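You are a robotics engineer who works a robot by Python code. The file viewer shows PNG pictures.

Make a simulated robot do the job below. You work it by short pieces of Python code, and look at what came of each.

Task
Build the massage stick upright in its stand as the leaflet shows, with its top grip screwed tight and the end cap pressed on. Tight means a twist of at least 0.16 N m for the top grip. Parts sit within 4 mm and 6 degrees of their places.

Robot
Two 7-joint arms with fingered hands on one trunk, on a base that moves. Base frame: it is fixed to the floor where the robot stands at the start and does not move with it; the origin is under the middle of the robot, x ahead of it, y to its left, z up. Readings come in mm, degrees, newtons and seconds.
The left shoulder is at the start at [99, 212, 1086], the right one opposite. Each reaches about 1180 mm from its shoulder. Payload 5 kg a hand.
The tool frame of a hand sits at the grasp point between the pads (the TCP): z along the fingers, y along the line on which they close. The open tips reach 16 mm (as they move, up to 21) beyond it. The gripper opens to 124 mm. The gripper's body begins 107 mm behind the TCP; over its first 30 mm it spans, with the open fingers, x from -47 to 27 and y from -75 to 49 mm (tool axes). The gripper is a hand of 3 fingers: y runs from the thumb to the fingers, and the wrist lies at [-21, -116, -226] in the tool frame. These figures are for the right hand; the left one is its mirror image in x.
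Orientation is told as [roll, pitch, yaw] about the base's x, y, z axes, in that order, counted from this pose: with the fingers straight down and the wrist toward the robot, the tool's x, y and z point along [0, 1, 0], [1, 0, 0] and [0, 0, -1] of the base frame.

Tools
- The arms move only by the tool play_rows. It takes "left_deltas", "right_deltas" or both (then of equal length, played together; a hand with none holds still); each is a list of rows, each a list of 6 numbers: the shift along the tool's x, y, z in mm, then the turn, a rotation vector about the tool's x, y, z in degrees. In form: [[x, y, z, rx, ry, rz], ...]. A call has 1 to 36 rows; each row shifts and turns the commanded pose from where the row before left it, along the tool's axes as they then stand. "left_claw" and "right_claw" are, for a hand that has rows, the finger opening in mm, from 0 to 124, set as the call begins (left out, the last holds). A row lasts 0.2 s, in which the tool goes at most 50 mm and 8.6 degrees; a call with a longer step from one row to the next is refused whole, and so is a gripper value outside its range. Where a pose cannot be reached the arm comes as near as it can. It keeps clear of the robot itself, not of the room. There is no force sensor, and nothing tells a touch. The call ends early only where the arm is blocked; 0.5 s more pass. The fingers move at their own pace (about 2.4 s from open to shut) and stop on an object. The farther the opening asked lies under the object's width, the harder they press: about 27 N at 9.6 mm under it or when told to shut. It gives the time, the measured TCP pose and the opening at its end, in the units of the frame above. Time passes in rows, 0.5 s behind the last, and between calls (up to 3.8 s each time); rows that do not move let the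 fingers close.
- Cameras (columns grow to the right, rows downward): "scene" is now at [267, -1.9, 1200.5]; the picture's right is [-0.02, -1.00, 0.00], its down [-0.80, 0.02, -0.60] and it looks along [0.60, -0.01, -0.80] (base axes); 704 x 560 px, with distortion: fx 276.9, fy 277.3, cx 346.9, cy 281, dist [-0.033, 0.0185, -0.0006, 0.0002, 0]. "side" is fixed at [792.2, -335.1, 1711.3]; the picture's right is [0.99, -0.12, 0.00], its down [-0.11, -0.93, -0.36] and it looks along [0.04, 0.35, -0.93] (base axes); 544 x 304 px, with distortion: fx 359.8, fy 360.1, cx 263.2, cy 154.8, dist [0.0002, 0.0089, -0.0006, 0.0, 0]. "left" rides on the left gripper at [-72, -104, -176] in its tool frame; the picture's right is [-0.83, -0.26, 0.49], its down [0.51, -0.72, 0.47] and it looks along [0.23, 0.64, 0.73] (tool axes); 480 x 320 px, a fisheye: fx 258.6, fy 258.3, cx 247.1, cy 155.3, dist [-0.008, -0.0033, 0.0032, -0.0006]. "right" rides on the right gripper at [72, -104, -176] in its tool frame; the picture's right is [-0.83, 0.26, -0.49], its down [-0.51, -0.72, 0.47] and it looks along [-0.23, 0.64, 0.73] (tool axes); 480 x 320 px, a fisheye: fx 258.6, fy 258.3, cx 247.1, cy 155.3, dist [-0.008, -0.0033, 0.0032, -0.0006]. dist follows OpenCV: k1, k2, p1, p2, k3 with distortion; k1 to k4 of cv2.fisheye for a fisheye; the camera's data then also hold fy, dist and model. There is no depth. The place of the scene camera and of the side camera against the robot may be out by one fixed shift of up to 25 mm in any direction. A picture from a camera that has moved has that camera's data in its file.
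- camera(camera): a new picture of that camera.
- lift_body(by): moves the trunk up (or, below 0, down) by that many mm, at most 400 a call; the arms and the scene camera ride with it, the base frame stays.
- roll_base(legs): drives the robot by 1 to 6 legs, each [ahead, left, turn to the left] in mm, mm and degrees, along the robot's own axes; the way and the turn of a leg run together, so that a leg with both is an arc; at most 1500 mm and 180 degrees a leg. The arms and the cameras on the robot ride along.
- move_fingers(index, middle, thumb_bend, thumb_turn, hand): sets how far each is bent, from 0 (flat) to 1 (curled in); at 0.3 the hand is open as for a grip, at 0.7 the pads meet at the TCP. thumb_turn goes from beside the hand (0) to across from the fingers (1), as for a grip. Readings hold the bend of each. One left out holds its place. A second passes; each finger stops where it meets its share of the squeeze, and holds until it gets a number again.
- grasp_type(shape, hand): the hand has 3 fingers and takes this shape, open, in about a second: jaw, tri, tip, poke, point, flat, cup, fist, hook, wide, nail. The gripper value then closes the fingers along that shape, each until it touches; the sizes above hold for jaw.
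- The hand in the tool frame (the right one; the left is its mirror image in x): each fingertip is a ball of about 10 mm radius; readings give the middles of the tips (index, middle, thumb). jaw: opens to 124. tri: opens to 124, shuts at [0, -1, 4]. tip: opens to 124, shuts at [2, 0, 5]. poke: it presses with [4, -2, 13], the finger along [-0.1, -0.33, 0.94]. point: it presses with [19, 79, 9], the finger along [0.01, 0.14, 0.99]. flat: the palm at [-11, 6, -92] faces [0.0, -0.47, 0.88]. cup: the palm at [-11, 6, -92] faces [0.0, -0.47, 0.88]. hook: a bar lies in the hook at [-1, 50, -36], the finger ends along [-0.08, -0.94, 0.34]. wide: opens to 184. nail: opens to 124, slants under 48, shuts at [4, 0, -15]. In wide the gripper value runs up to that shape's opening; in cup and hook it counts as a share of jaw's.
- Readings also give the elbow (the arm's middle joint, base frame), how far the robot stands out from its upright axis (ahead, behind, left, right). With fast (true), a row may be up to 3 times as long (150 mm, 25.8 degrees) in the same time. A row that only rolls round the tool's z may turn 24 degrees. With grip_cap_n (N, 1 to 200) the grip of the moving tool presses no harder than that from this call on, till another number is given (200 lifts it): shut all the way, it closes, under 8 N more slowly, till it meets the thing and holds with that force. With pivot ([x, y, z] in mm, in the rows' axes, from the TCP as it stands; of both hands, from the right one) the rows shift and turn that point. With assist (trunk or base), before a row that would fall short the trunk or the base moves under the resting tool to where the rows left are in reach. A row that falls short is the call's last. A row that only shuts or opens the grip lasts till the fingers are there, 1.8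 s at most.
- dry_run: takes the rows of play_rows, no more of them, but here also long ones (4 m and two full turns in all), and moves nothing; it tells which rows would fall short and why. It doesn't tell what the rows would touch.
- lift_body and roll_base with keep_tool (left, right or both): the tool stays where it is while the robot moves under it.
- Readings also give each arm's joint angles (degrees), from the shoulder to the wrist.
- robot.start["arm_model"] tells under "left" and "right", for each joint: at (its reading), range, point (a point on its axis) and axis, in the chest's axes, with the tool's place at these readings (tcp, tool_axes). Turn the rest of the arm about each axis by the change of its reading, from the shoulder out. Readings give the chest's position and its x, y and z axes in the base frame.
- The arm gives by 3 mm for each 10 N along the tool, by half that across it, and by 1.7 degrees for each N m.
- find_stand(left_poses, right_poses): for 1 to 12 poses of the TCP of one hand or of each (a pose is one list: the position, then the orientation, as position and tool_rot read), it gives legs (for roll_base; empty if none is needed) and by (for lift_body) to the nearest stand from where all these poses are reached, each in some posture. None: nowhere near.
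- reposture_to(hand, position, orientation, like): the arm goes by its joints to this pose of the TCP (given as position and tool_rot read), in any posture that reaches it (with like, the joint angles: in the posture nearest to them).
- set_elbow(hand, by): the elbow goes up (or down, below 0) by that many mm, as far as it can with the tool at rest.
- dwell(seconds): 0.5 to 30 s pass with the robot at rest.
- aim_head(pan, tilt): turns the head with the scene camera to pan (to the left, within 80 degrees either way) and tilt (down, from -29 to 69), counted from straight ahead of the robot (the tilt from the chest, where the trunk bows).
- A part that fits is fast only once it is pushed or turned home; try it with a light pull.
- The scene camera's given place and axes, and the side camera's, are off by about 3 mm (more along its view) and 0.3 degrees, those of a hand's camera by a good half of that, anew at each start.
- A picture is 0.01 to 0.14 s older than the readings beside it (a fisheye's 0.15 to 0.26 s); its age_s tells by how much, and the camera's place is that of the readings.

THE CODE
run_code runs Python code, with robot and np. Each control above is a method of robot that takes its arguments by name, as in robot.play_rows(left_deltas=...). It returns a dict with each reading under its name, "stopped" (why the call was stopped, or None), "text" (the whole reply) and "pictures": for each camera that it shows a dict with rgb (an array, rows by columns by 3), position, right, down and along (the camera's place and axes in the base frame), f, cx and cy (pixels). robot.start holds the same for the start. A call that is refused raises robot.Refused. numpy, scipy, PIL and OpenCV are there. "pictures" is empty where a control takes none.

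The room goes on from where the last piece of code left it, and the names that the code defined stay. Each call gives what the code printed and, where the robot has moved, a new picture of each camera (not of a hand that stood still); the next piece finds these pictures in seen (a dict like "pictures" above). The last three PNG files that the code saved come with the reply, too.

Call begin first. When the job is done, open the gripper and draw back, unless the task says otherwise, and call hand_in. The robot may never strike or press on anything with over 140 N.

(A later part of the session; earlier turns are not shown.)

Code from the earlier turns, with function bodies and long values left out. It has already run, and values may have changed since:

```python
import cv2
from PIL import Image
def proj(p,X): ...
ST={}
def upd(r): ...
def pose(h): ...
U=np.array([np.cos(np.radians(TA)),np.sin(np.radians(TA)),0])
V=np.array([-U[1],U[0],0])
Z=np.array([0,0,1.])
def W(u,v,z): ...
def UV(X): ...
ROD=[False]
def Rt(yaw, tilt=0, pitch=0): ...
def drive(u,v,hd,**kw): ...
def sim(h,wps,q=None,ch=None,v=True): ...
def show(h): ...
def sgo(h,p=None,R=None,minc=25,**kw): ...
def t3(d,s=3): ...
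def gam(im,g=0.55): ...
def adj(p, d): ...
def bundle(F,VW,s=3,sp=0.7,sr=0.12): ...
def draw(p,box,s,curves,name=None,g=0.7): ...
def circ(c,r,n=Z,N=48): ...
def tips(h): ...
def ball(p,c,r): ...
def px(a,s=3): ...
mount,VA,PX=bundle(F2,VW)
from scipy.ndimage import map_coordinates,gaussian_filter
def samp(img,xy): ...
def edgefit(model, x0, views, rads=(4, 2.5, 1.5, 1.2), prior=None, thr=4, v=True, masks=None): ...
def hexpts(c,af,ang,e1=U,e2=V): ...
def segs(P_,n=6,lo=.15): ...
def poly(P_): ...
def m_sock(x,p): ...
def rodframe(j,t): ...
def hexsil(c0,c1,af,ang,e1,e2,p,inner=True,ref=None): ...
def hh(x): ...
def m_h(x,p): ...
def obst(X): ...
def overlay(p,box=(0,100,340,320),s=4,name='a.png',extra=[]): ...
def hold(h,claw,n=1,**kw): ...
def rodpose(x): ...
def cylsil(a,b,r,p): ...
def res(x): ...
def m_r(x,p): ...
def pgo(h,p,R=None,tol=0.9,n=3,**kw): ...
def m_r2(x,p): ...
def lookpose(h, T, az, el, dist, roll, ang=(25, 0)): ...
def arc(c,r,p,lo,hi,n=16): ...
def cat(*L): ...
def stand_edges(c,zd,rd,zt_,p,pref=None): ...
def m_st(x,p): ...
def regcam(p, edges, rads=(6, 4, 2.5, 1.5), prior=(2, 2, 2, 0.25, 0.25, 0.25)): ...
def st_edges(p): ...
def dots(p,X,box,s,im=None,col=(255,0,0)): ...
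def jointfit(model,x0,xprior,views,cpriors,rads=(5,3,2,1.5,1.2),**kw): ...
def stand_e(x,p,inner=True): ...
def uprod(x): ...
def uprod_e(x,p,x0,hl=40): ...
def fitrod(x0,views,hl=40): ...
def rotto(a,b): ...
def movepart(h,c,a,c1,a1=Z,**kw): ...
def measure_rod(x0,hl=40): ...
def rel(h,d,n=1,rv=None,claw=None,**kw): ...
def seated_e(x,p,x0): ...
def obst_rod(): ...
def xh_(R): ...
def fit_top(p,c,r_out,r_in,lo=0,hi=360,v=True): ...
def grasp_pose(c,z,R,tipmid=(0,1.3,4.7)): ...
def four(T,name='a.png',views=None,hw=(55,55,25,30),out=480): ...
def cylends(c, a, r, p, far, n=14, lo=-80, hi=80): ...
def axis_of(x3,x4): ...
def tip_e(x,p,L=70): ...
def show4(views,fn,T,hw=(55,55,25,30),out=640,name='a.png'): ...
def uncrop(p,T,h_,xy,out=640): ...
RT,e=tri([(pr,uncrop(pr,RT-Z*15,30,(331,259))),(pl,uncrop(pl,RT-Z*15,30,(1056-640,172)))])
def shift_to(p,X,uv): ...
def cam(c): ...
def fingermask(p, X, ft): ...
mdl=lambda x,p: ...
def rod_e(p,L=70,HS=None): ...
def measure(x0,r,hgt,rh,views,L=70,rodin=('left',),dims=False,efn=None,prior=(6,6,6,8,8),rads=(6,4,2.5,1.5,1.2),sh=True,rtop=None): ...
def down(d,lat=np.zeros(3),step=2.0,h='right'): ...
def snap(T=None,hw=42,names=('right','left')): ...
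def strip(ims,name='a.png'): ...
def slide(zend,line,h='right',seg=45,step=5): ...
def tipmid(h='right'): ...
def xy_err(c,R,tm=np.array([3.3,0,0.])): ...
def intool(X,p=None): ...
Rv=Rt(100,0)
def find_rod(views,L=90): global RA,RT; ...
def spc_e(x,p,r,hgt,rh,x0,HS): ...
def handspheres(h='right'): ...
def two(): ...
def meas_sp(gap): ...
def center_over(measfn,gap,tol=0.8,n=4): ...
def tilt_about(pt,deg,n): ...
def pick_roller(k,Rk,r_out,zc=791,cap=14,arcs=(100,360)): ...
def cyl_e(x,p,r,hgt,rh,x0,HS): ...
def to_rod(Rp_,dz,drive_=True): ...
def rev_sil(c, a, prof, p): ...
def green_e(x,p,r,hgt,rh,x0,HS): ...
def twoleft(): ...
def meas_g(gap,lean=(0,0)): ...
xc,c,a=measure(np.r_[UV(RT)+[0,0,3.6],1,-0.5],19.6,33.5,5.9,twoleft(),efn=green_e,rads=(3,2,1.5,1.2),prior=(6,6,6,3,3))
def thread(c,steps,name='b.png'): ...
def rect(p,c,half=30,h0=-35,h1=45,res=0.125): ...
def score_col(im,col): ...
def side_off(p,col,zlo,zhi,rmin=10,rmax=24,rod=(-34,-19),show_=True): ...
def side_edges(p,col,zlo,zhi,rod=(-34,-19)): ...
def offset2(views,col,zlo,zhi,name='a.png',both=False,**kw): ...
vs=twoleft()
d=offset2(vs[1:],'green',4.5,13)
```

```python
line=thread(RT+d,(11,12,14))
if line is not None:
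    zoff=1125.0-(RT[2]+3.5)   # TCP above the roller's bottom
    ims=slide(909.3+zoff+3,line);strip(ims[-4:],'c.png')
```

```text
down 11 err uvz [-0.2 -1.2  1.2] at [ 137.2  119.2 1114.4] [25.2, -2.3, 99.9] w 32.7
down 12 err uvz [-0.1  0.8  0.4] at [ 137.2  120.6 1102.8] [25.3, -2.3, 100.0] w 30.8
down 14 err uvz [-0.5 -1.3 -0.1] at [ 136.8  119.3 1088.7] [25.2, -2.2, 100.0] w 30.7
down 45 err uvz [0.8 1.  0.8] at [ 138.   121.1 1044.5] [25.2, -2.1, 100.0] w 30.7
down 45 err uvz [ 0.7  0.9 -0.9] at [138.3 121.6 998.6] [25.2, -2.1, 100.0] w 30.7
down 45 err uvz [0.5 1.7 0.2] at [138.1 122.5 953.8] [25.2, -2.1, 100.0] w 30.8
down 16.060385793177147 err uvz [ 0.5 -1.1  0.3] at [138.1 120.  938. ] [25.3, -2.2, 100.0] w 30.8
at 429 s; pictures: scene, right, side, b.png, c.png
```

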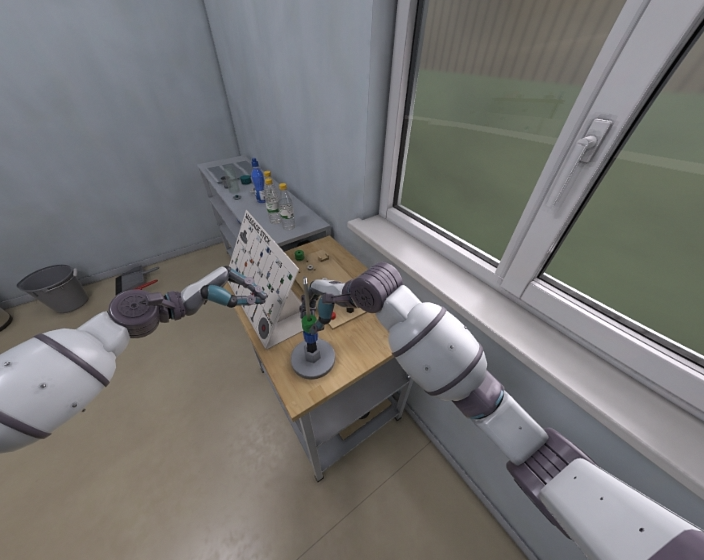

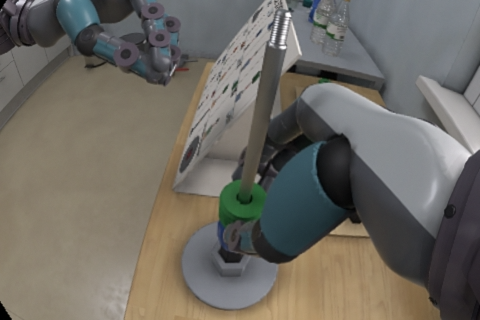

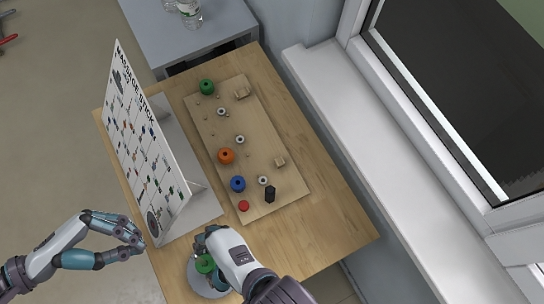

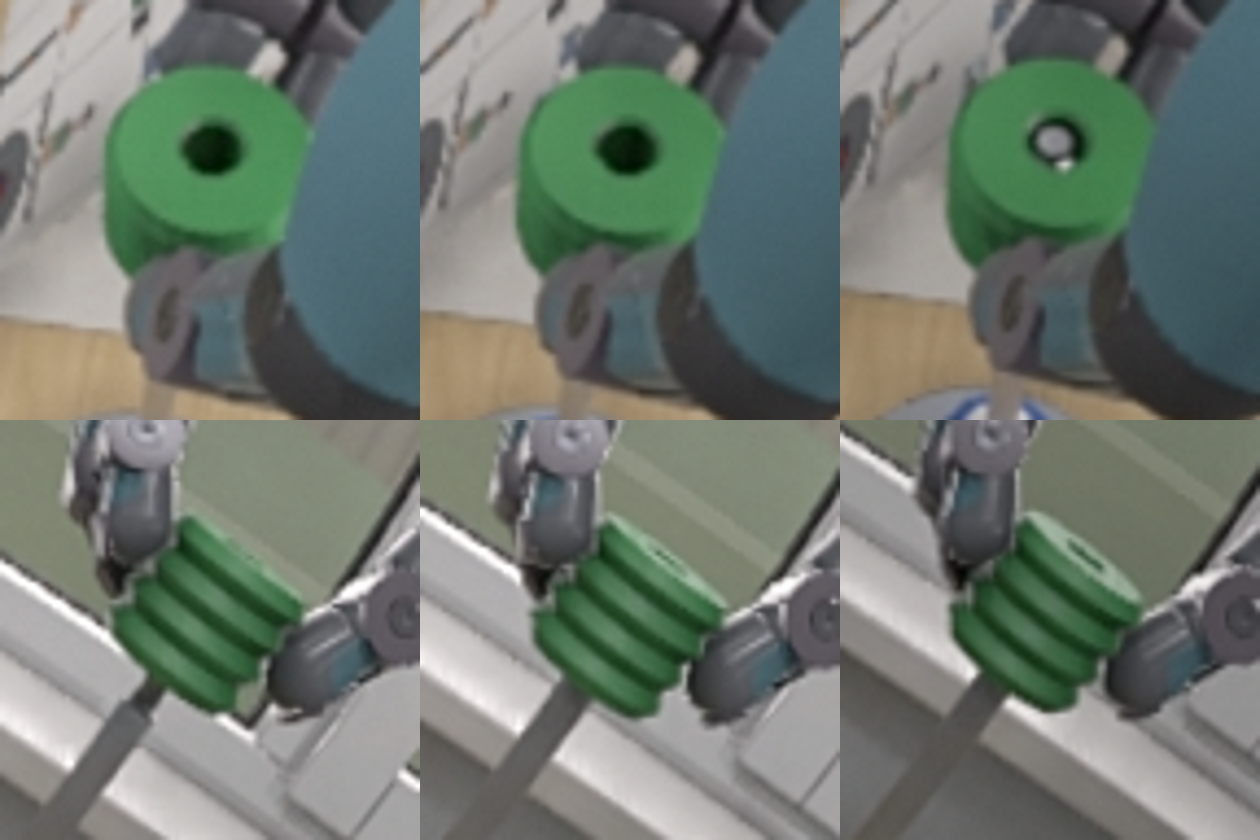

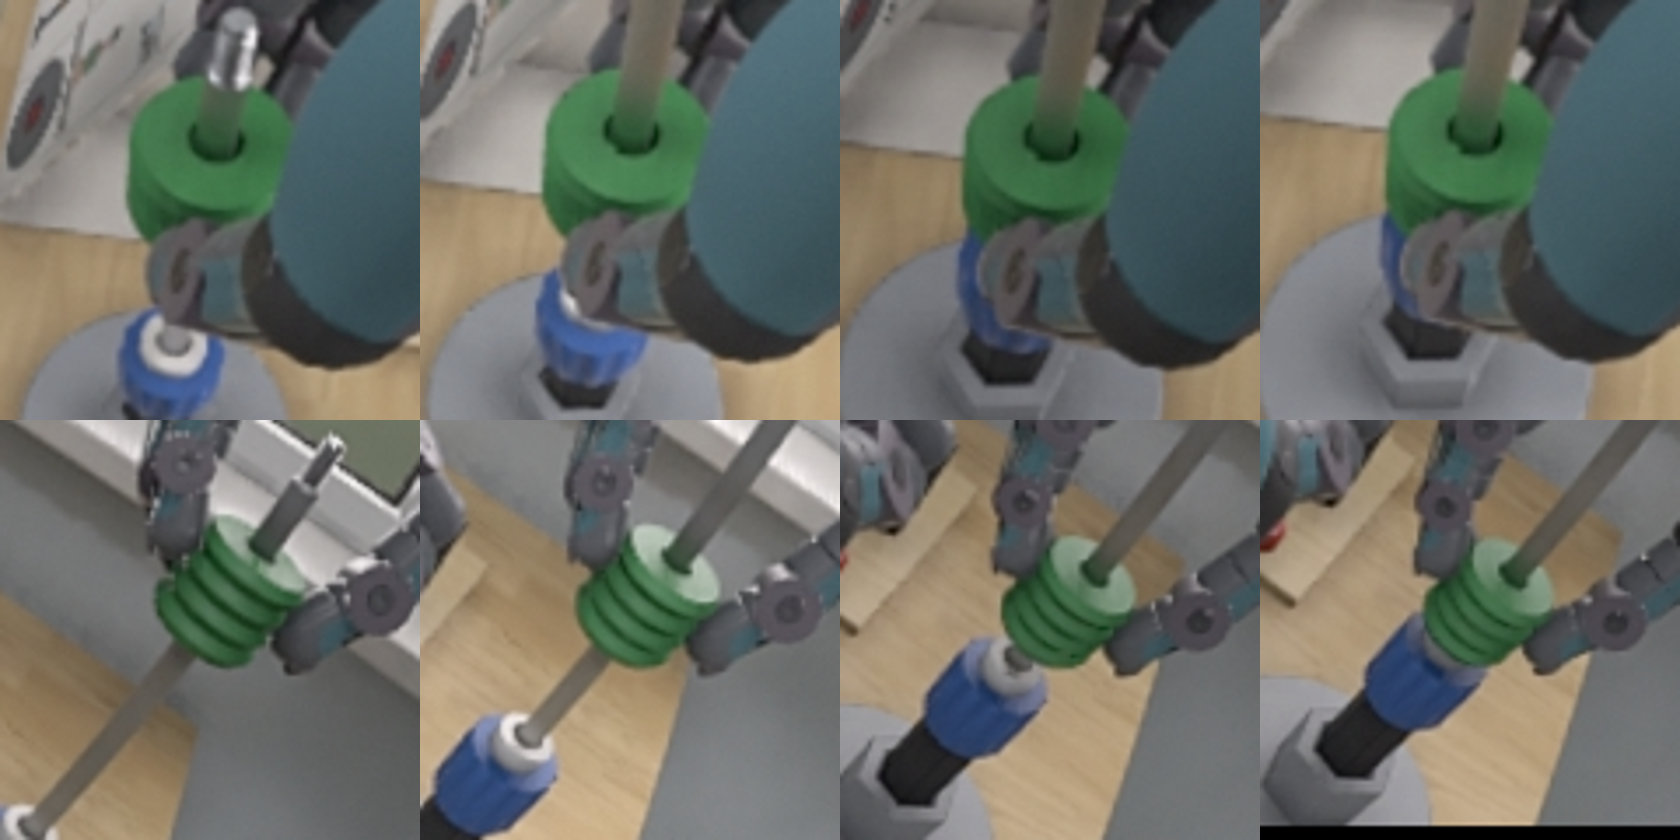

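```python
def release(w,dseat=3):
    if dseat: down(dseat,step=1.5)
    hold('right',w,2)
    Rn=pose('right')[1];z=pose('right')[0][2]
    rel('right',-xh_(Rn)*70+Z*25,9)
    ROD[0]=1100
    im=snap(np.r_[RT[:2],z-15],60,('left',));strip([im],'c.png')
    sgo('right',W(265,180,max(980,z+25)),Rt(88,20),smm=14,sdeg=2.5)
release(62,3.5)
r=upd(robot.grasp_type(shape='nail',hand='right'))
sgo('right',W(275,290,950),Rt(78,5),smm=16,sdeg=2.5,claw=33)
r=drive(-80,-280,86,keep_tool='left');show('right');show('left')
Rs=Rt(76,0)
sim('right',[(PX['s4']+Z*100,Rs),(PX['s4']-Z*17,Rs)])
```

```text
down 3.5 err uvz [-3.6  1.   0.1] at [134.5 121.  934.6] [25.3, -2.3, 100.0] w 31.0
w 61.2 [[11.8, 41.0, 4.4], [-11.6, 40.6, 3.8], [0.1, -42.0, 3.9]]
right UV [207.  106.7 959.1] [ 25.3  -2.2 100. ] w 61.3 j [ 34.  29. -26. 110.  46. -69.  29.] elb [ 340. -447.  990.] (107, 'sill', 'upper') t 434.3
right UV [262.7 178.7 979.8] [19.8  0.1 88.2] w 61.3 j [ 43.  25. -28. 100.  35. -76.  37.] elb [ 336. -371. 1013.] (71, 'rod', 'cam') t 436.6
right UV [275.8 290.9 951.4] [ 5.2  0.  77.8] w 35.0 j [ 55.  13. -37.  80.  16. -79.  42.] elb [ 286. -250. 1052.] (55, 'rod', 'fore') t 439.9
base [ -82.8 -288.1] 86.2 t 445.0
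right UV [317.  464.5 952.4] [ 5.1  0.  79.1] w 33.6 j [ 55.  13. -37.  80.  15. -78.  42.] elb [ 344.  -78. 1057.] (80, 'rod', 'fore') t 445.0
left UV [  41.9  197.9 1018.5] [-61.3 -11.7  70.9] w 0.3 j [ 26.  64. -43. 122. 111. -16.   4.] elb [-611.   78. 1148.] (164, 'rod', 'hand') t 445.0
sim ok True worst (27, 'leaf', 'cam') margin 28 [ 56.6   4.5 -42.5  48.5   6.4 -57.   45.8] [ 280.2  -37.1 1055.3]
at 445 s; pictures: scene, right, side, c.png
```

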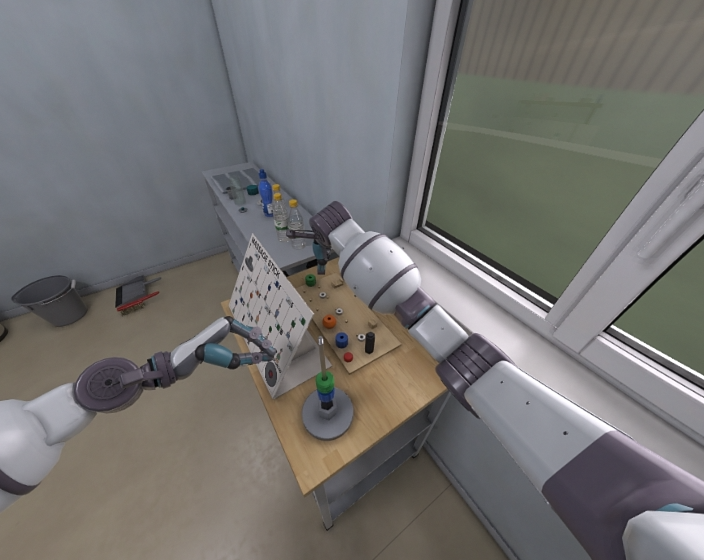

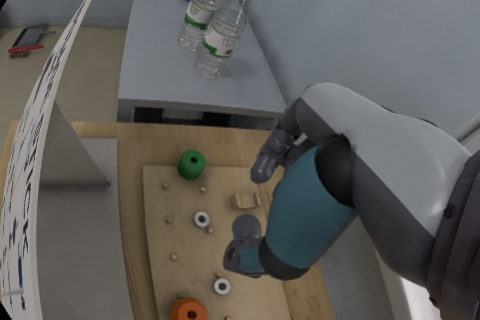

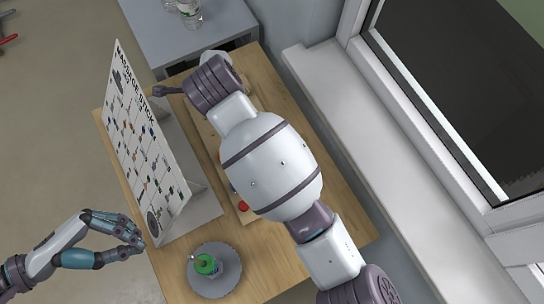

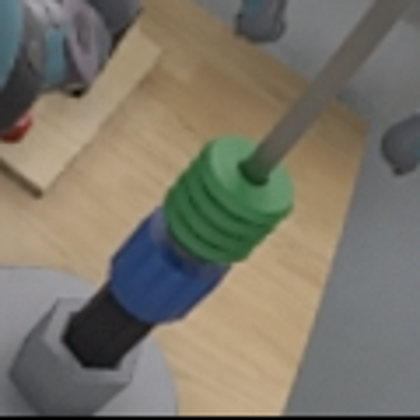

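```python
def pick_small(k,Rs,r=12,rh=5.7,zcontact=763,cap=6,minc=20,arcs=(100,250)):
    sgo('right',PX[k]+Z*100,Rs,smm=12,sdeg=2,minc=minc)
    sgo('right',PX[k]+Z*40,Rs,smm=8,sdeg=1.5,minc=minc)
    robot.dwell(seconds=0.5);p=cam('right');c=fit_top(p,PX[k],r,rh,100,330);ims=[cv2.resize(overlay(p,(150,130,320,300),3,None),(420,420))]
    tm=np.array([3.3,-0.3,0])
    e=down(pose('right')[0][2]-(zcontact+22),xy_err(c,Rs,tm),step=4)
    for d in (12,6):
        robot.dwell(seconds=0.5);p=cam('right');c=fit_top(p,c,r,rh,*arcs);off=intool(c)-tm;print('offset in tool',off[:2])
        lat=pose('right')[1]@np.r_[off[:2],0]*0.8;lat[2]=0
        e=down(d,lat)
        if e[2]>2.6: print('early contact?');strip(ims+[snap(names=('right',))]);return False
    zc=pose('right')[0][2]
    for i in range(4):
        d=2.5;down(d,step=1.25);zc-=d;lag=pose('right')[0][2]-zc;print('lag',lag)
        if lag>1.4 or zc<zcontact-1.5: break
    robot.dwell(seconds=0.5);p=cam('right');c=fit_top(p,c,r,rh,*arcs);off=intool(c)-tm;print('offset in tool',off[:2])
    ims.append(snap(names=('right',)))
    if abs(off[0])>2.2 or abs(off[1])>4: print('not centred');strip(ims);return False
    if lag>1.4: rel('right',Z*min(lag-0.5,2),1)
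    hold('right',0,3,grip_cap_n=cap);ims.append(snap(names=('right',)))
    rel('right',Z*16,2);rel('right',Z*56,7);ims.append(snap(names=('right',)));print(ST['right_fingertips'])
    strip(ims);return True
pick_small('s4',Rt(82,0))
```

```text
right UV [335.3 507.1 880.8] [-0.1 -0.2 81.8] w 33.6 j [ 58.   9. -40.  63.  13. -68.  38.] elb [ 320.  -45. 1069.] (35, 'leaf', 'cam') t 447.1
right UV [335.  507.6 816.9] [-0.1 -0.1 82.2] w 33.6 j [ 57.   7. -41.  57.  11. -61.  37.] elb [ 300.  -46. 1059.] (44, 'leaf', 'cam') t 449.0
fit [335.4, 506.5, 11.5, 5.55] med res px 0.18 n [55]
down 31.899999999999977 err uvz [-2.2 -0.4  0.6] at [336.2 504.7 785.6] [0.0, 0.3, 82.3] w 33.6
fit [334.96, 506.29, 12.17, 5.39] med res px 0.11 n [59]
offset in tool [-1.5  1.1]
down 12 err uvz [ 1.1 -0.1  1.1] at [338.7 504.8 774.7] [0.0, 0.3, 82.3] w 33.6
fit [334.86, 506.42, 12.29, 5.39] med res px 0.11 n [60]
offset in tool [ 0.8 -0.2]
down 6 err uvz [0.8 1.4 0.5] at [338.8 506.4 769.2] [0.0, 0.3, 82.3] w 33.6
down 2.5 err uvz [-0.5 -1.6 -1.2] at [338.3 504.8 765.5] [0.0, 0.3, 82.3] w 33.6
lag -1.2000000000000455
down 2.5 err uvz [0.6 0.8 0.3] at [338.9 505.6 763.3] [0.0, 0.2, 82.3] w 33.3
lag -0.900000000000091
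down 2.5 err uvz [0.1 0.9 4.1] at [339.1 506.5 764.9] [0.2, -0.2, 82.2] w 32.9
lag 3.199999999999932
fit [335.46, 505.89, 12.3, 5.39] med res px 0.1 n [60]
offset in tool [-0.4 -2. ]
right UV [338.9 506.9 766. ] [ 0.1 -0.2 82.3] w 33.1 j [ 56.   6. -42.  50.  11. -54.  38.] elb [ 291.  -45. 1052.] (41, 'gus', 'cam') t 458.6
w 18.7 [[6.1, 16.4, -15.4], [-12.7, -4.7, -68.1], [2.9, -21.9, -16.5]]
right UV [337.8 506.4 779.2] [ 0.1  0.1 82.3] w 18.0 j [ 56.   6. -42.  52.  11. -56.  38.] elb [ 295.  -46. 1056.] (47, 'gus', 'cam') t 462.5
right UV [339.2 505.  833.3] [-0.2  0.1 82.2] w 18.3 j [ 57.   8. -42.  59.  13. -63.  38.] elb [ 311.  -51. 1064.] (42, 'leaf', 'cam') t 464.6
[[6.1, 16.4, -15.4], [-12.5, -3.5, -71.0], [2.3, -20.9, -17.7]]
at 465 s; pictures: scene, right, side, a.png
```

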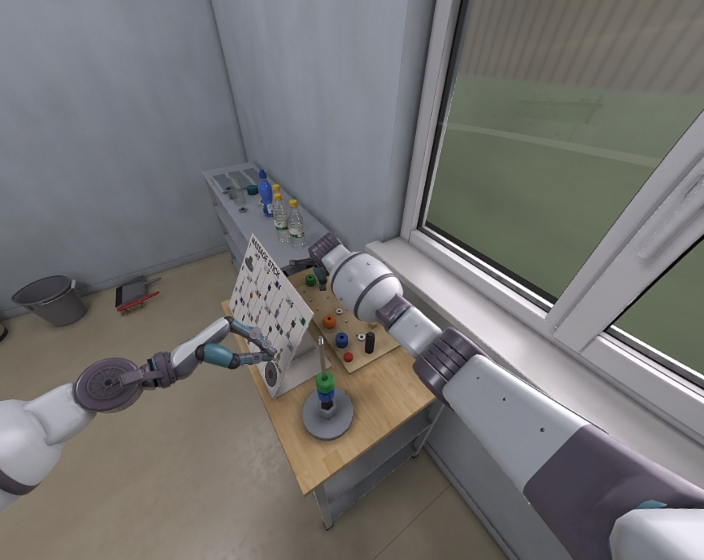

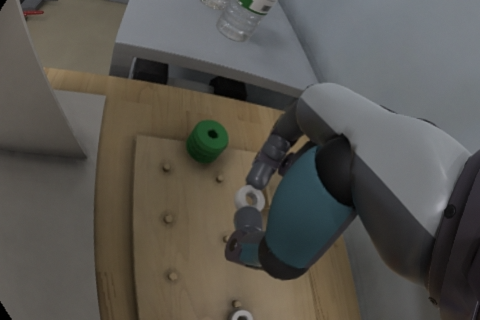

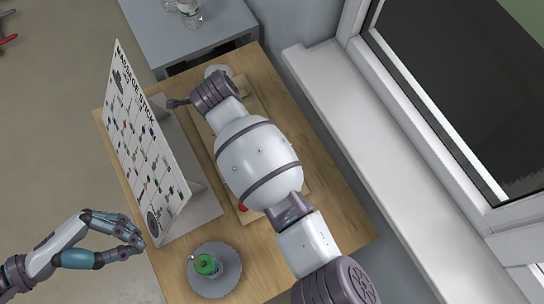

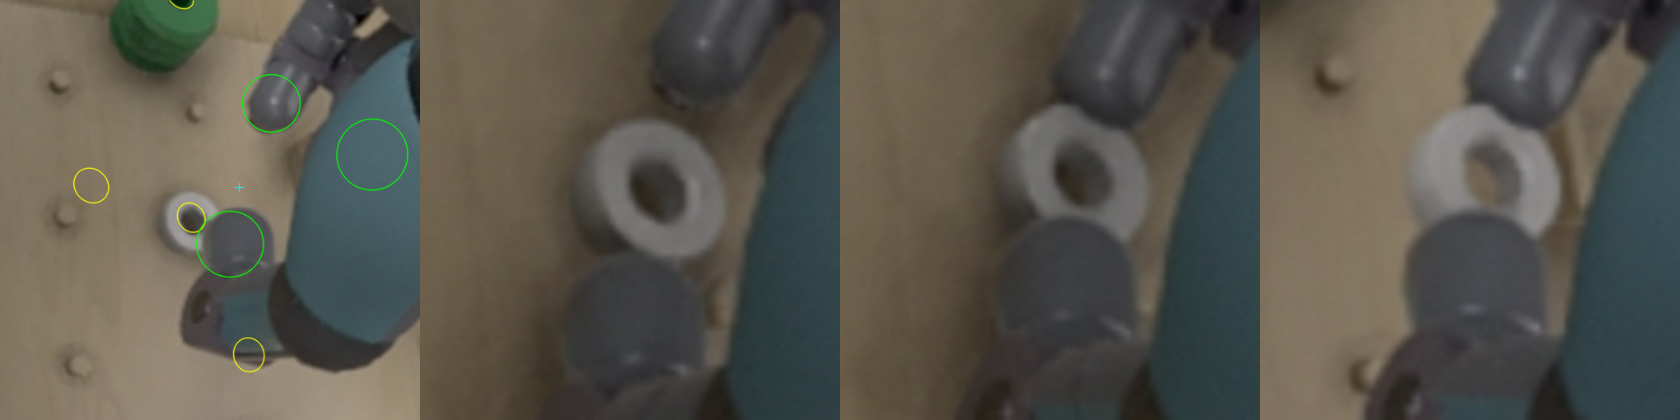

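```python
def to_rod(Rp_,dz,drive_=True):
    p0=pose('right')[0];u_=UV(p0)
    if p0[2]<890: sgo('right',W(max(u_[0],min(u_[0]+15,345)),u_[1],900),None,smm=10,minc=15)
    sgo('right',W(345,min(u_[1],420),1030),None,smm=14,minc=15)
    if drive_: drive(-145,-450,85,keep_tool='left')
    sgo('right',W(250,180,RT[2]+dz),Rp_,smm=14,sdeg=2)
    ROD[0]=0
    sgo('right',RT+Z*dz-xh_(Rp_)*45,Rp_,smm=10,sdeg=2)
to_rod(Rv,8)
def spacer_start(L=90):
    vs=two();find_rod(vs,L)
    P_,R_=pose('right');x0=np.r_[UV(P_+R_@np.array([4,-1.7,-6.5])),0,0]
    xc,c,a=measure(x0,12.1,9.3,5.7,vs,L=min(L,70),rodin=('left','right'),efn=spc_e,rads=(4,2.5,1.5,1.2));print(intool(c));return xc,c,a
xc,c,a=spacer_start()
```

```text
right UV [346.  506.1 900.4] [ 0.   0.1 82.4] w 17.4 j [ 59.  10. -40.  64.  14. -70.  36.] elb [ 328.  -44. 1075.] (56, 'leaf', 'cam') t 466.9
right UV [ 343.8  418.1 1031.8] [ 0.   0.1 82.4] w 17.4 j [ 58.  18. -36.  89.  19. -89.  37.] elb [ 379.  -88. 1077.] (103, 'wall', 'upper') t 469.7
base [-147.6 -451.5] 85.1 t 474.4
right UV [ 252.5  180.  1103.6] [  0.    0.2 100.1] w 15.7 j [ 57.  23. -33. 104.  33. -94.  25.] elb [ 350. -289. 1083.] (124, 'rod', 'hand') t 477.0
right UV [ 172.2  116.  1103.2] [  0.   -0.1 100. ] w 15.7 j [  53.   22.  -36.  117.   30. -102.   33.] elb [ 337. -310. 1052.] (134, 'sill', 'upper') t 479.4
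fit [132.41, 124.46, -0.13, -0.2] med res px 0.1 n [28, 25]
x [168.66, 115.75, 1107.93, 0.34, -4.97] cams [[0.2, -0.2, -0.1, 0.0, 0.0, 0.0], [0.4, -0.6, -0.1, 0.0, 0.0, -0.0]]
bottom - tip (u,v,z) [36.26, -8.71, 11.87] lean [ 0.3 -5. ]
[ 3.4 -0.9 -4.7]
at 480 s; pictures: scene, right, side, a.png
```

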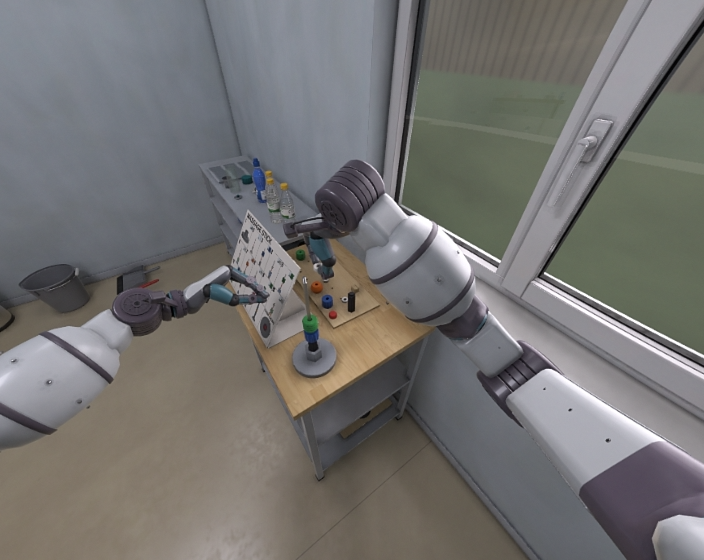

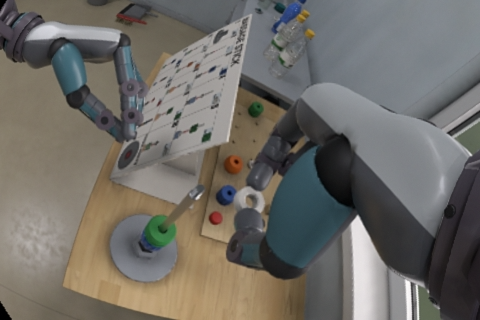

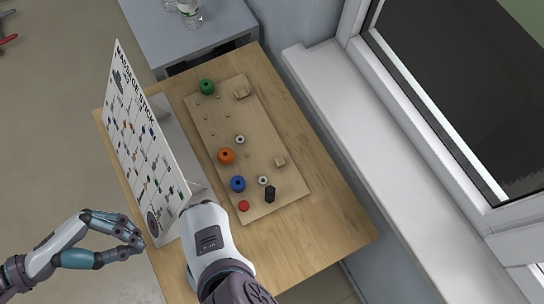

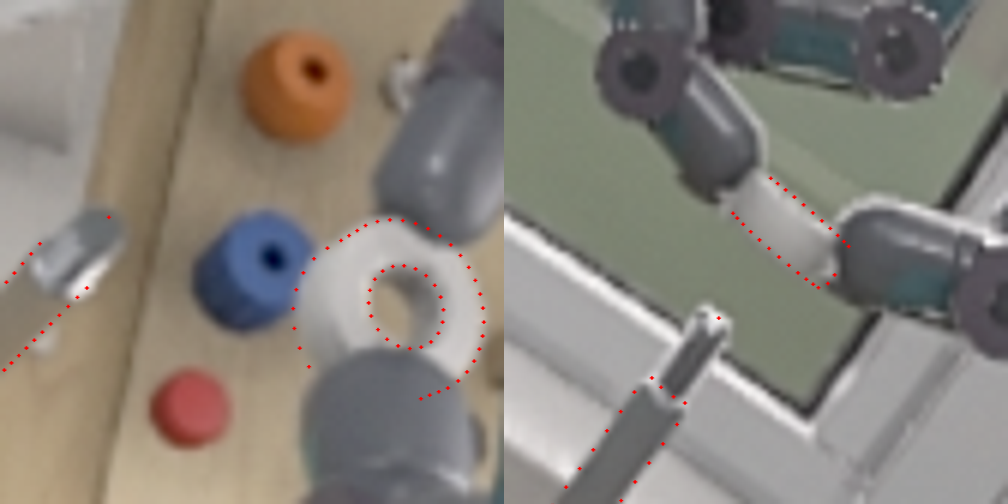

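```python
LEAN=[0,0];LL=[70]
def meas_sp(gap):
    xc,c,a=measure(np.r_[UV(RT)+[0,0,gap],LEAN],12.1,9.3,5.7,two(),L=LL[0],rodin=('left','right'),efn=spc_e,rads=(4,2.5,1.5,1.2));LEAN[:]=xc[3:5];return xc,c,a
def spacer_thread(c,a):
    a1=(a+Z)/np.linalg.norm(a+Z)
    movepart('right',c,a,RT+Z*5.5,a1,smm=6,sdeg=1);LEAN[:]=np.degrees([a1@U,a1@V])
    xc,c,a=center_over(meas_sp,5.5,tol=1.0)
    if np.linalg.norm((RT-c)[:2])>1.3: print('not centred');return None
    e=down(c[2]-RT[2]+9,np.r_[(RT-c)[:2],0]*0.7)
    return meas_sp(-9)
xc,c,a=spacer_thread(c,a);print(intool(c))
```

```text
right UV [ 137.8  125.  1095.3] [-0.8  2.  99.9] w 15.7 j [  54.   19.  -39.  116.   28. -104.   35.] elb [ 322. -282. 1055.] (150, 'sill', 'upper') t 481.8
x [133.29, 125.16, 1100.43, -0.47, -3.0] cams [[-0.2, -0.8, -0.0, 0.0, -0.0, -0.0], [0.9, -0.8, -0.1, 0.0, 0.0, -0.0]]
bottom - tip (u,v,z) [0.88, 0.71, 4.36] lean [-0.5 -3. ]
right UV [ 135.2  123.8 1096.9] [-0.8  2.  99.9] w 15.7 j [  54.   19.  -39.  116.   28. -104.   35.] elb [ 322. -282. 1055.] (149, 'sill', 'upper') t 482.8
x [133.56, 125.29, 1100.79, -0.61, -2.44] cams [[1.3, -0.5, 0.1, 0.0, 0.0, -0.0], [0.6, -0.4, 0.2, 0.0, 0.0, 0.0]]
bottom - tip (u,v,z) [1.16, 0.83, 4.73] lean [-0.6 -2.4]
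right UV [ 137.3  122.8 1098. ] [-0.8  2.  99.9] w 15.7 j [  54.   19.  -39.  116.   28. -104.   35.] elb [ 317. -284. 1056.] (150, 'sill', 'upper') t 483.9
x [132.39, 124.04, 1101.79, -0.62, -3.07] cams [[-0.3, 0.1, -0.1, -0.0, -0.0, -0.0], [0.4, -0.3, 0.1, -0.0, 0.0, -0.0]]
bottom - tip (u,v,z) [-0.02, -0.42, 5.73] lean [-0.6 -3.1]
down 14.734256461012365 err uvz [-1.3  0.2 -1.1] at [ 136.   123.3 1082.2] [-0.8, 2.0, 99.9] w 15.7
x [131.84, 125.04, 1085.99, -1.47, 0.84] cams [[-0.6, -0.7, -0.3, 0.0, -0.0, 0.0], [0.2, -0.0, 0.2, -0.0, -0.0, -0.0]]
bottom - tip (u,v,z) [-0.57, 0.58, -10.07] lean [-1.5  0.8]
[ 4.4  0.7 -3.9]
at 487 s; pictures: scene, right, side, a.png
```

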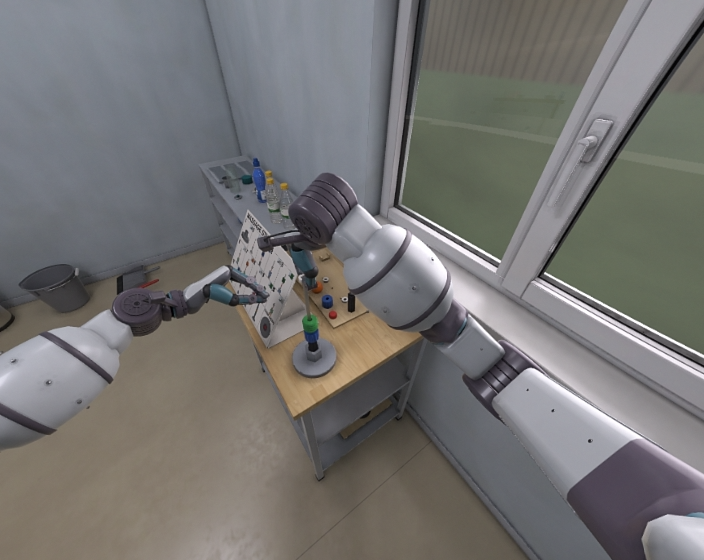

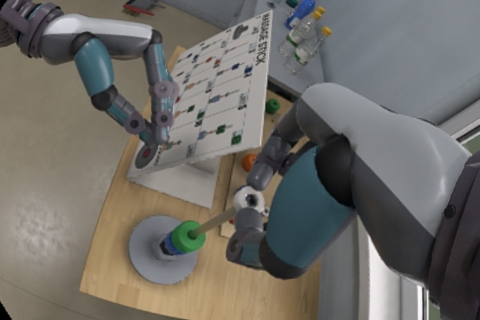

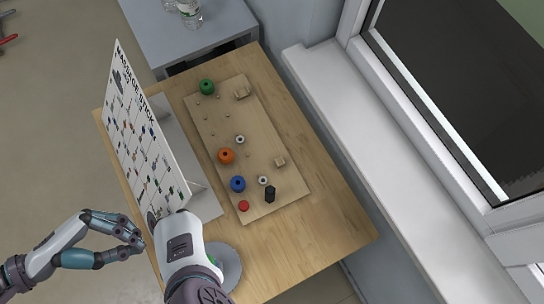

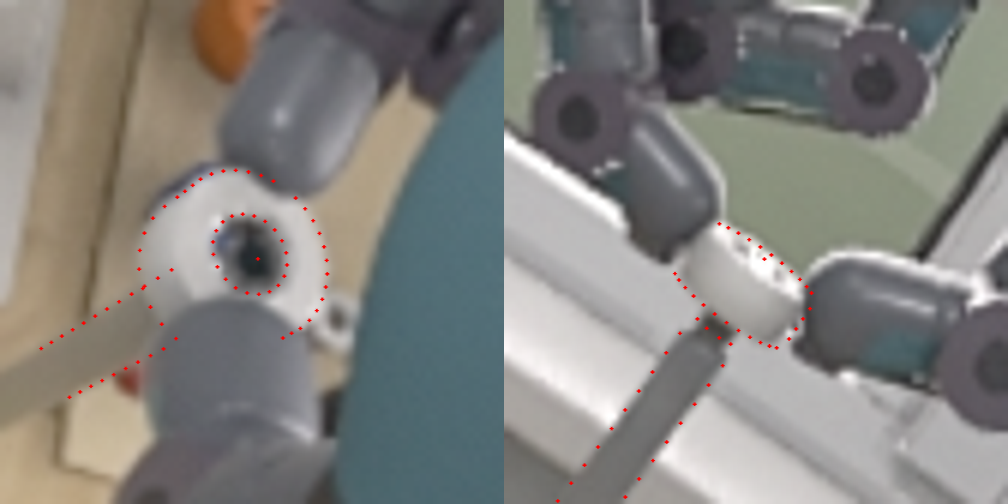

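```python
def spacer_down(c,ztop,tilt=20):
    pt=intool(c)+[0,0,-4.7];pt[:2]=[3.8,-1]
    e=down(18,np.r_[(RT-c)[:2],0]*0.7);ims=[snap()]
    if e[2]>3: print('blocked?');strip(ims);return
    if tilt: tilt_about(pt,tilt,18);ims.append(snap())
    P_,R_=pose('right');cen=P_+R_@pt;line=P_+np.r_[(RT-cen)[:2],0]*0.5
    zend=ztop+4.7+(3.5 if tilt else 1)+1-(cen[2]-P_[2]);print('zend',zend)
    ims+=slide(zend,line,seg=40,step=4);strip(ims[:2]+ims[-2:])
spacer_down(c,943)
```

```text
down 18 err uvz [-0.3  0.1  0.2] at [ 136.1  123.  1064.4] [-0.8, 2.0, 99.9] w 15.9
right UV [ 134.   122.8 1064.2] [19.4  2.2 99.8] w 15.9 j [ 44.  20. -28. 115.  38. -92.  36.] elb [ 303. -342. 1007.] (146, 'sill', 'upper') t 493.7
centre [ 133.1  122.3 1073.6]
zend 942.8184391301008
down 40 err uvz [-0.   2.4  0.2] at [ 133.7  125.9 1024.4] [19.4, 2.1, 99.9] w 16.2
down 40 err uvz [-1.5 -0.  -1.6] at [132.2 124.5 982.8] [19.4, 2.1, 99.9] w 16.2
down 39.98156086989911 err uvz [ 0.1 -1.8  0.4] at [133.3 122.2 943.2] [19.4, 2.1, 99.9] w 16.2
at 503 s; pictures: scene, right, side, a.png
```

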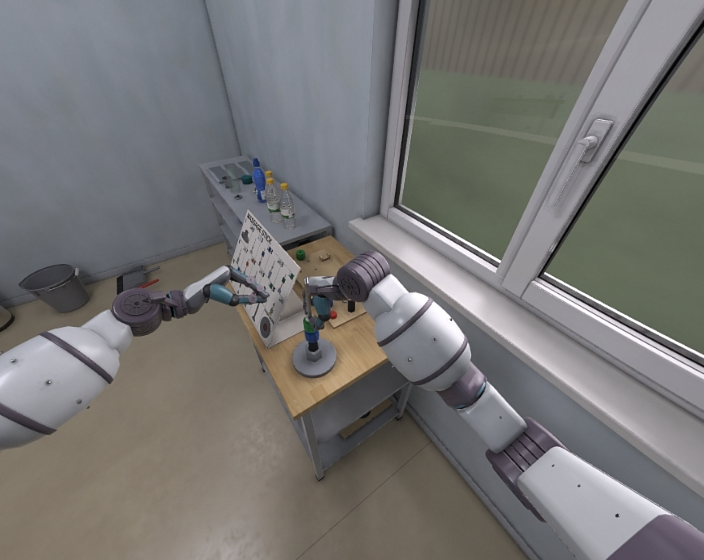

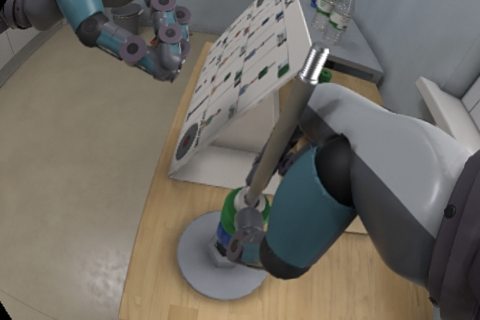

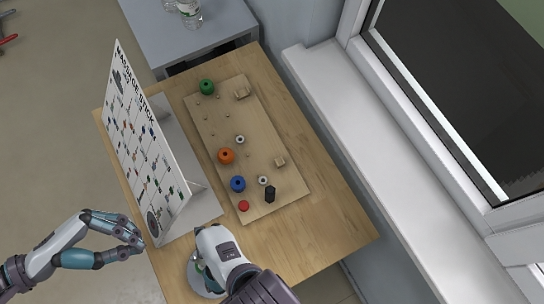

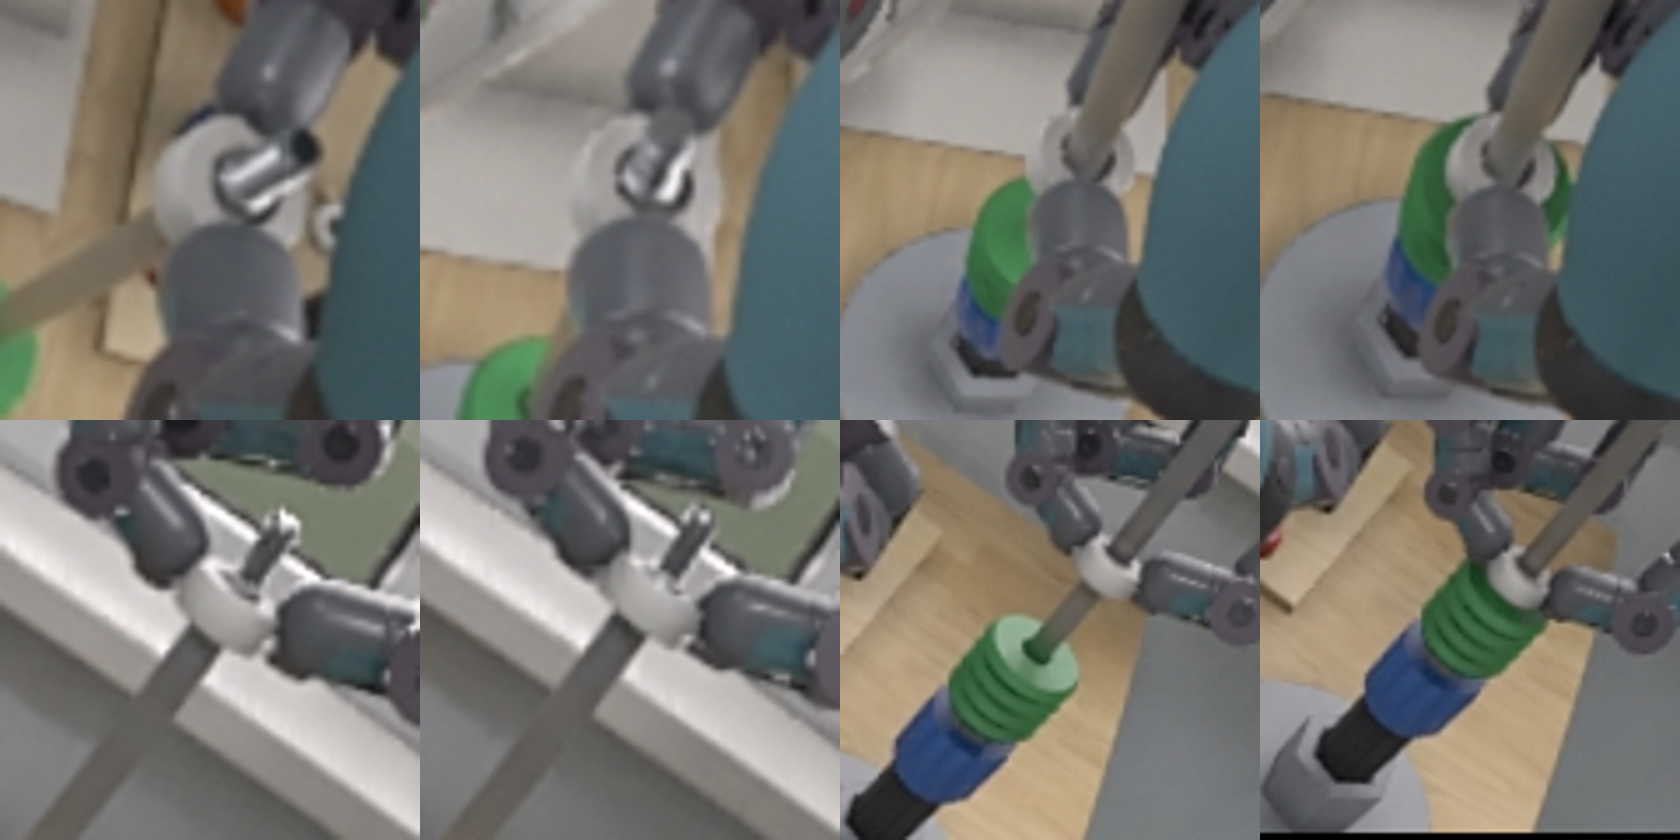

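```python
release(44,2)
show('right')
```

```text
down 2 err uvz [ 0.5 -1.6  0.7] at [133.8 120.7 941.9] [19.4, 2.1, 99.9] w 16.1
w 43.7 [[3.2, 32.2, -13.8], [-13.3, -4.7, -57.2], [1.9, -32.7, -15.8]]
right UV [202.7 109.1 967.2] [19.4  2.1 99.9] w 44.1 j [ 36.  26. -26. 109.  41. -80.  28.] elb [ 319. -416.  990.] (125, 'sill', 'upper') t 507.3
right UV [264.3 179.9 979. ] [19.9  0.3 88. ] w 44.0 j [ 42.  22. -24. 100.  34. -77.  33.] elb [ 312. -369. 1002.] (73, 'rod', 'cam') t 509.7
right UV [264.3 179.9 979. ] [19.9  0.3 88. ] w 44.0 j [ 42.  22. -24. 100.  34. -77.  33.] elb [ 312. -369. 1002.] (73, 'rod', 'cam') t 509.7
at 510 s; pictures: scene, right, side, c.png
```

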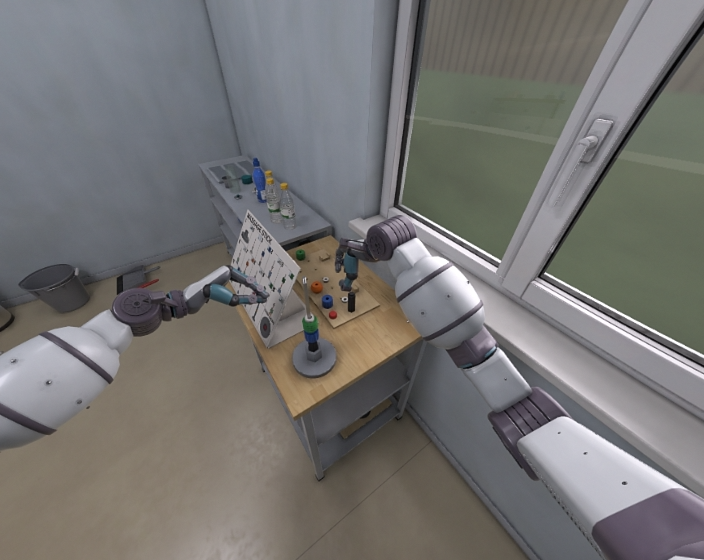

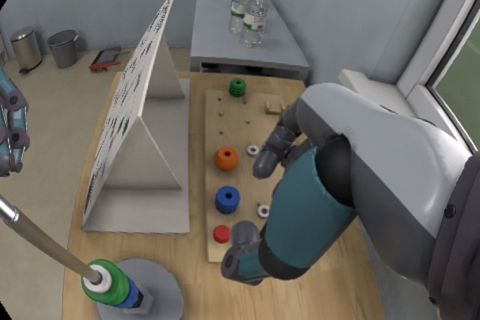

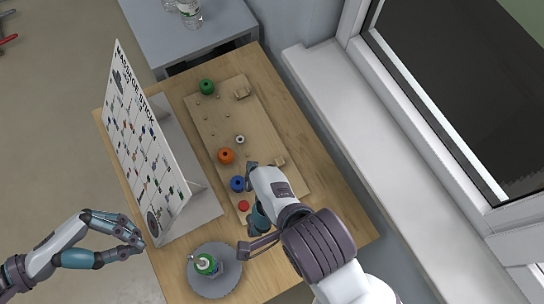

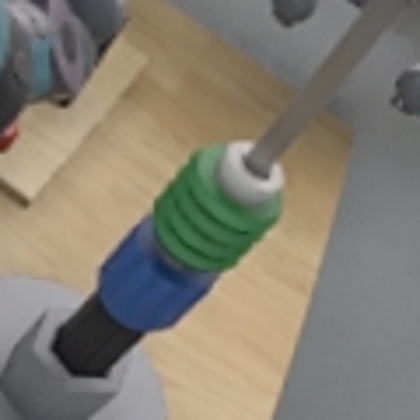

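```python
print({k:UV(v).round(1).tolist() for k,v in PX.items()})
```

```text
{'g1': [331.7, 594.3, 803.6], 'b2': [286.6, 512.1, 804.7], 's4': [334.8, 507.7, 779.4], 'g2': [335.2, 450.9, 803.6], 's3': [343.0, 403.7, 779.1], 'o': [285.4, 373.4, 804.6], 's2': [349.4, 329.1, 779.3], 's1': [342.8, 267.5, 779.9], 'b1': [279.2, 285.5, 805.6], 'red': [267.0, 231.2, 780.7], 'grip': [335.9, 215.7, 855.6], 'tip': [404.5, 237.7, 796.9], 'trayFL': [254.9, 604.8, 770.1], 'trayFR': [453.5, 597.5, 769.9], 'peg1': [348.4, 559.2, 772.8], 'peg2': [283.4, 457.2, 772.5], 'peg3': [341.1, 353.5, 773.5], 'peg4': [339.2, 286.3, 775.9], 'peg5': [343.3, 421.2, 776.2], 'peg6': [344.4, 489.0, 780.2], 'peg7': [286.1, 568.5, 770.8], 'gus1': [203.3, 320.4, 765.7], 'gus2': [202.4, 570.4, 768.4], 'sill': [531.1, 512.6, 926.6], 'tabFR': [548.4, 693.3, 759.1], 'ho0': [118.0, 140.7, 824.1], 'ho1': [141.9, 146.1, 817.9], 'ho2': [157.9, 125.4, 818.9], 'ho3': [146.7, 103.7, 813.3], 'ho4': [122.0, 98.8, 819.1], 'ho5': [106.5, 119.7, 818.5], 'hi0': [123.0, 136.0, 820.1], 'hi1': [138.9, 135.4, 824.2], 'hi2': [149.2, 117.7, 832.7], 'hi3': [141.8, 107.6, 824.0], 'hi4': [126.5, 105.0, 826.8], 'hi5': [115.9, 121.5, 818.9], 'leafb': [26.6, 234.4, 769.7], 'tabNR': [541.4, -4.0, 760.0]}
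at 510 s; pictures: none, as the robot has not moved
```

```python
Rk=Rt(78,27);k='o'
hov=PX[k]+Z*50-xh_(Rk)*35;Pg=grasp_pose(PX[k],791,Rk)
print('here');sim('right',[(W(300,300,940),Rk),(hov,Rk),(Pg,Rk)])
```

```text
here
sim ok True worst (46, 'grip', 'hand') margin 27 [ 54.2   4.5 -25.5  46.4  30.  -42.8  26.7] [ 225.1 -220.1 1045.4]
at 510 s; pictures: none, as the robot has not moved
```

```python
upd(robot.grasp_type(shape='tri',hand='right'));hold('right',55,2,grip_cap_n=14)
sgo('right',W(290,300,945),Rk,smm=12,sdeg=2)
sgo('right',hov,Rk,smm=10,sdeg=2)
robot.dwell(seconds=0.5)
p=cam('right');c=fit_top(p,PX['o'],13,5.9,100,360);print(UV(c))
strip([snap(PX['o'],hw=50,names=('right','scene'))])
```

```text
w 53.8 [[11.6, 35.6, 4.9], [-12.0, 36.4, 6.1], [0.3, -37.5, 3.6]]
right UV [287.8 299.  946. ] [27.3 -0.2 78.1] w 53.9 j [ 48.  13. -23.  79.  28. -65.  37.] elb [ 270. -287. 1017.] (95, 'rod', 'cam') t 515.8
right UV [315.8 354.1 851.5] [26.7  0.  78. ] w 53.9 j [ 54.  10. -28.  56.  33. -50.  30.] elb [ 265. -244. 1046.] (79, 'grip', 'hand') t 518.6
fit [285.74, 371.73, 17.35, 5.87] med res px 0.2 n [60]
[285.7 371.7 804.6]
at 520 s; pictures: scene, right, side, a.png
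```

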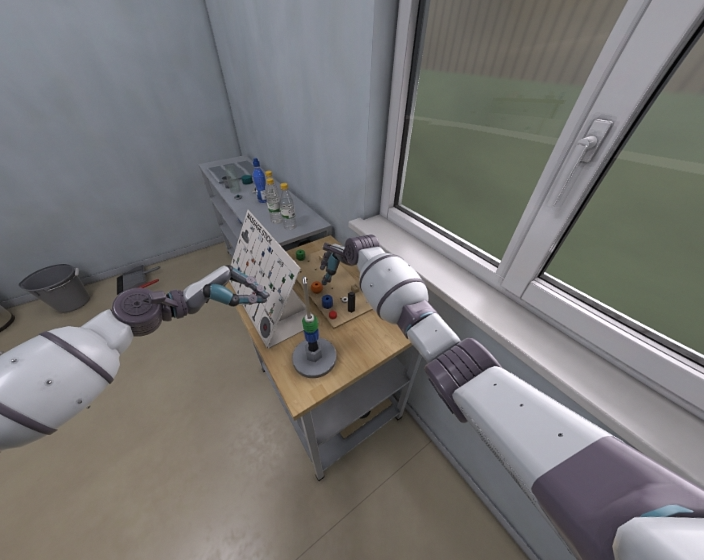

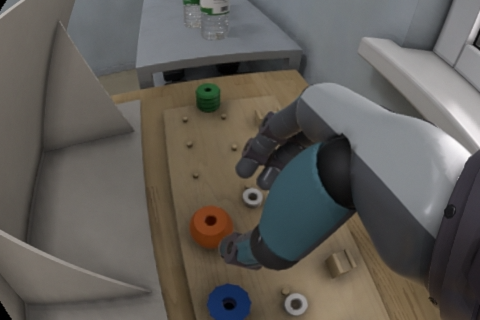

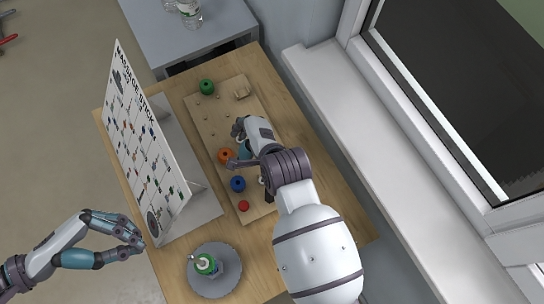

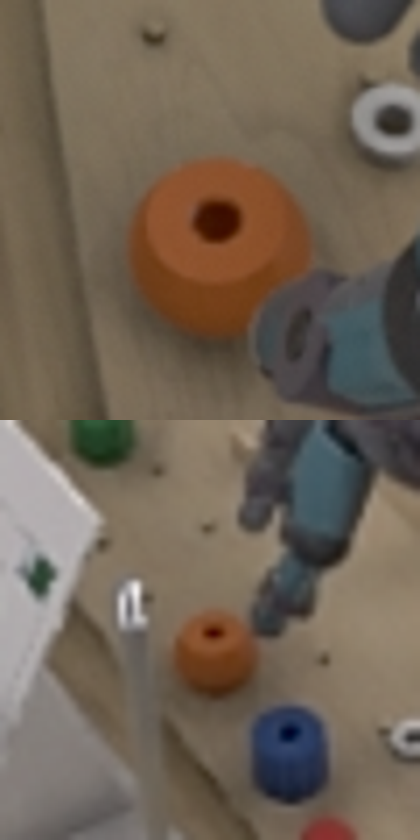

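```python
hold('right',57,1)
ok=pick_roller('o',Rk,17.3,zc=790.5,cap=14);print(ok)
```

```text
w 55.5 [[12.0, 38.0, 5.6], [-11.5, 38.4, 4.7], [0.1, -38.6, 3.9]]
fit [285.85, 371.8, 17.45, 5.85] med res px 0.15 n [60]
right UV [285.2 371.7 840. ] [26.8  0.4 78. ] w 56.0 j [ 55.   7. -29.  53.  31. -48.  32.] elb [ 245. -227. 1050.] (54, 'leaf', 'cam') t 521.7
down 23.31226933631467 err uvz [ 2.  -2.   1.7] at [288.6 368.  818.4] [26.8, 0.4, 78.1] w 56.0
down 15.712269336314648 err uvz [-0.7  0.3  0.3] at [286.5 369.6 803. ] [26.8, 0.4, 78.1] w 56.0
down 8.312269336314671 err uvz [ 1.4 -0.1 -0.5] at [288.2 369.5 794.2] [26.8, 0.4, 78.1] w 56.0
w 37.8 [[11.9, 28.6, 5.6], [-12.3, 28.3, 4.9], [0.6, -29.3, 2.9]]
right UV [288.  370.3 815.9] [26.8  0.4 78.1] w 36.5 j [ 55.   6. -28.  50.  31. -45.  30.] elb [ 239. -224. 1049.] (59, 'leaf', 'cam') t 529.8
[[12.3, 28.6, 4.8], [-13.1, 27.4, 4.8], [0.2, -29.4, 3.0]]
True
at 530 s; pictures: scene, right, side, a.png
```

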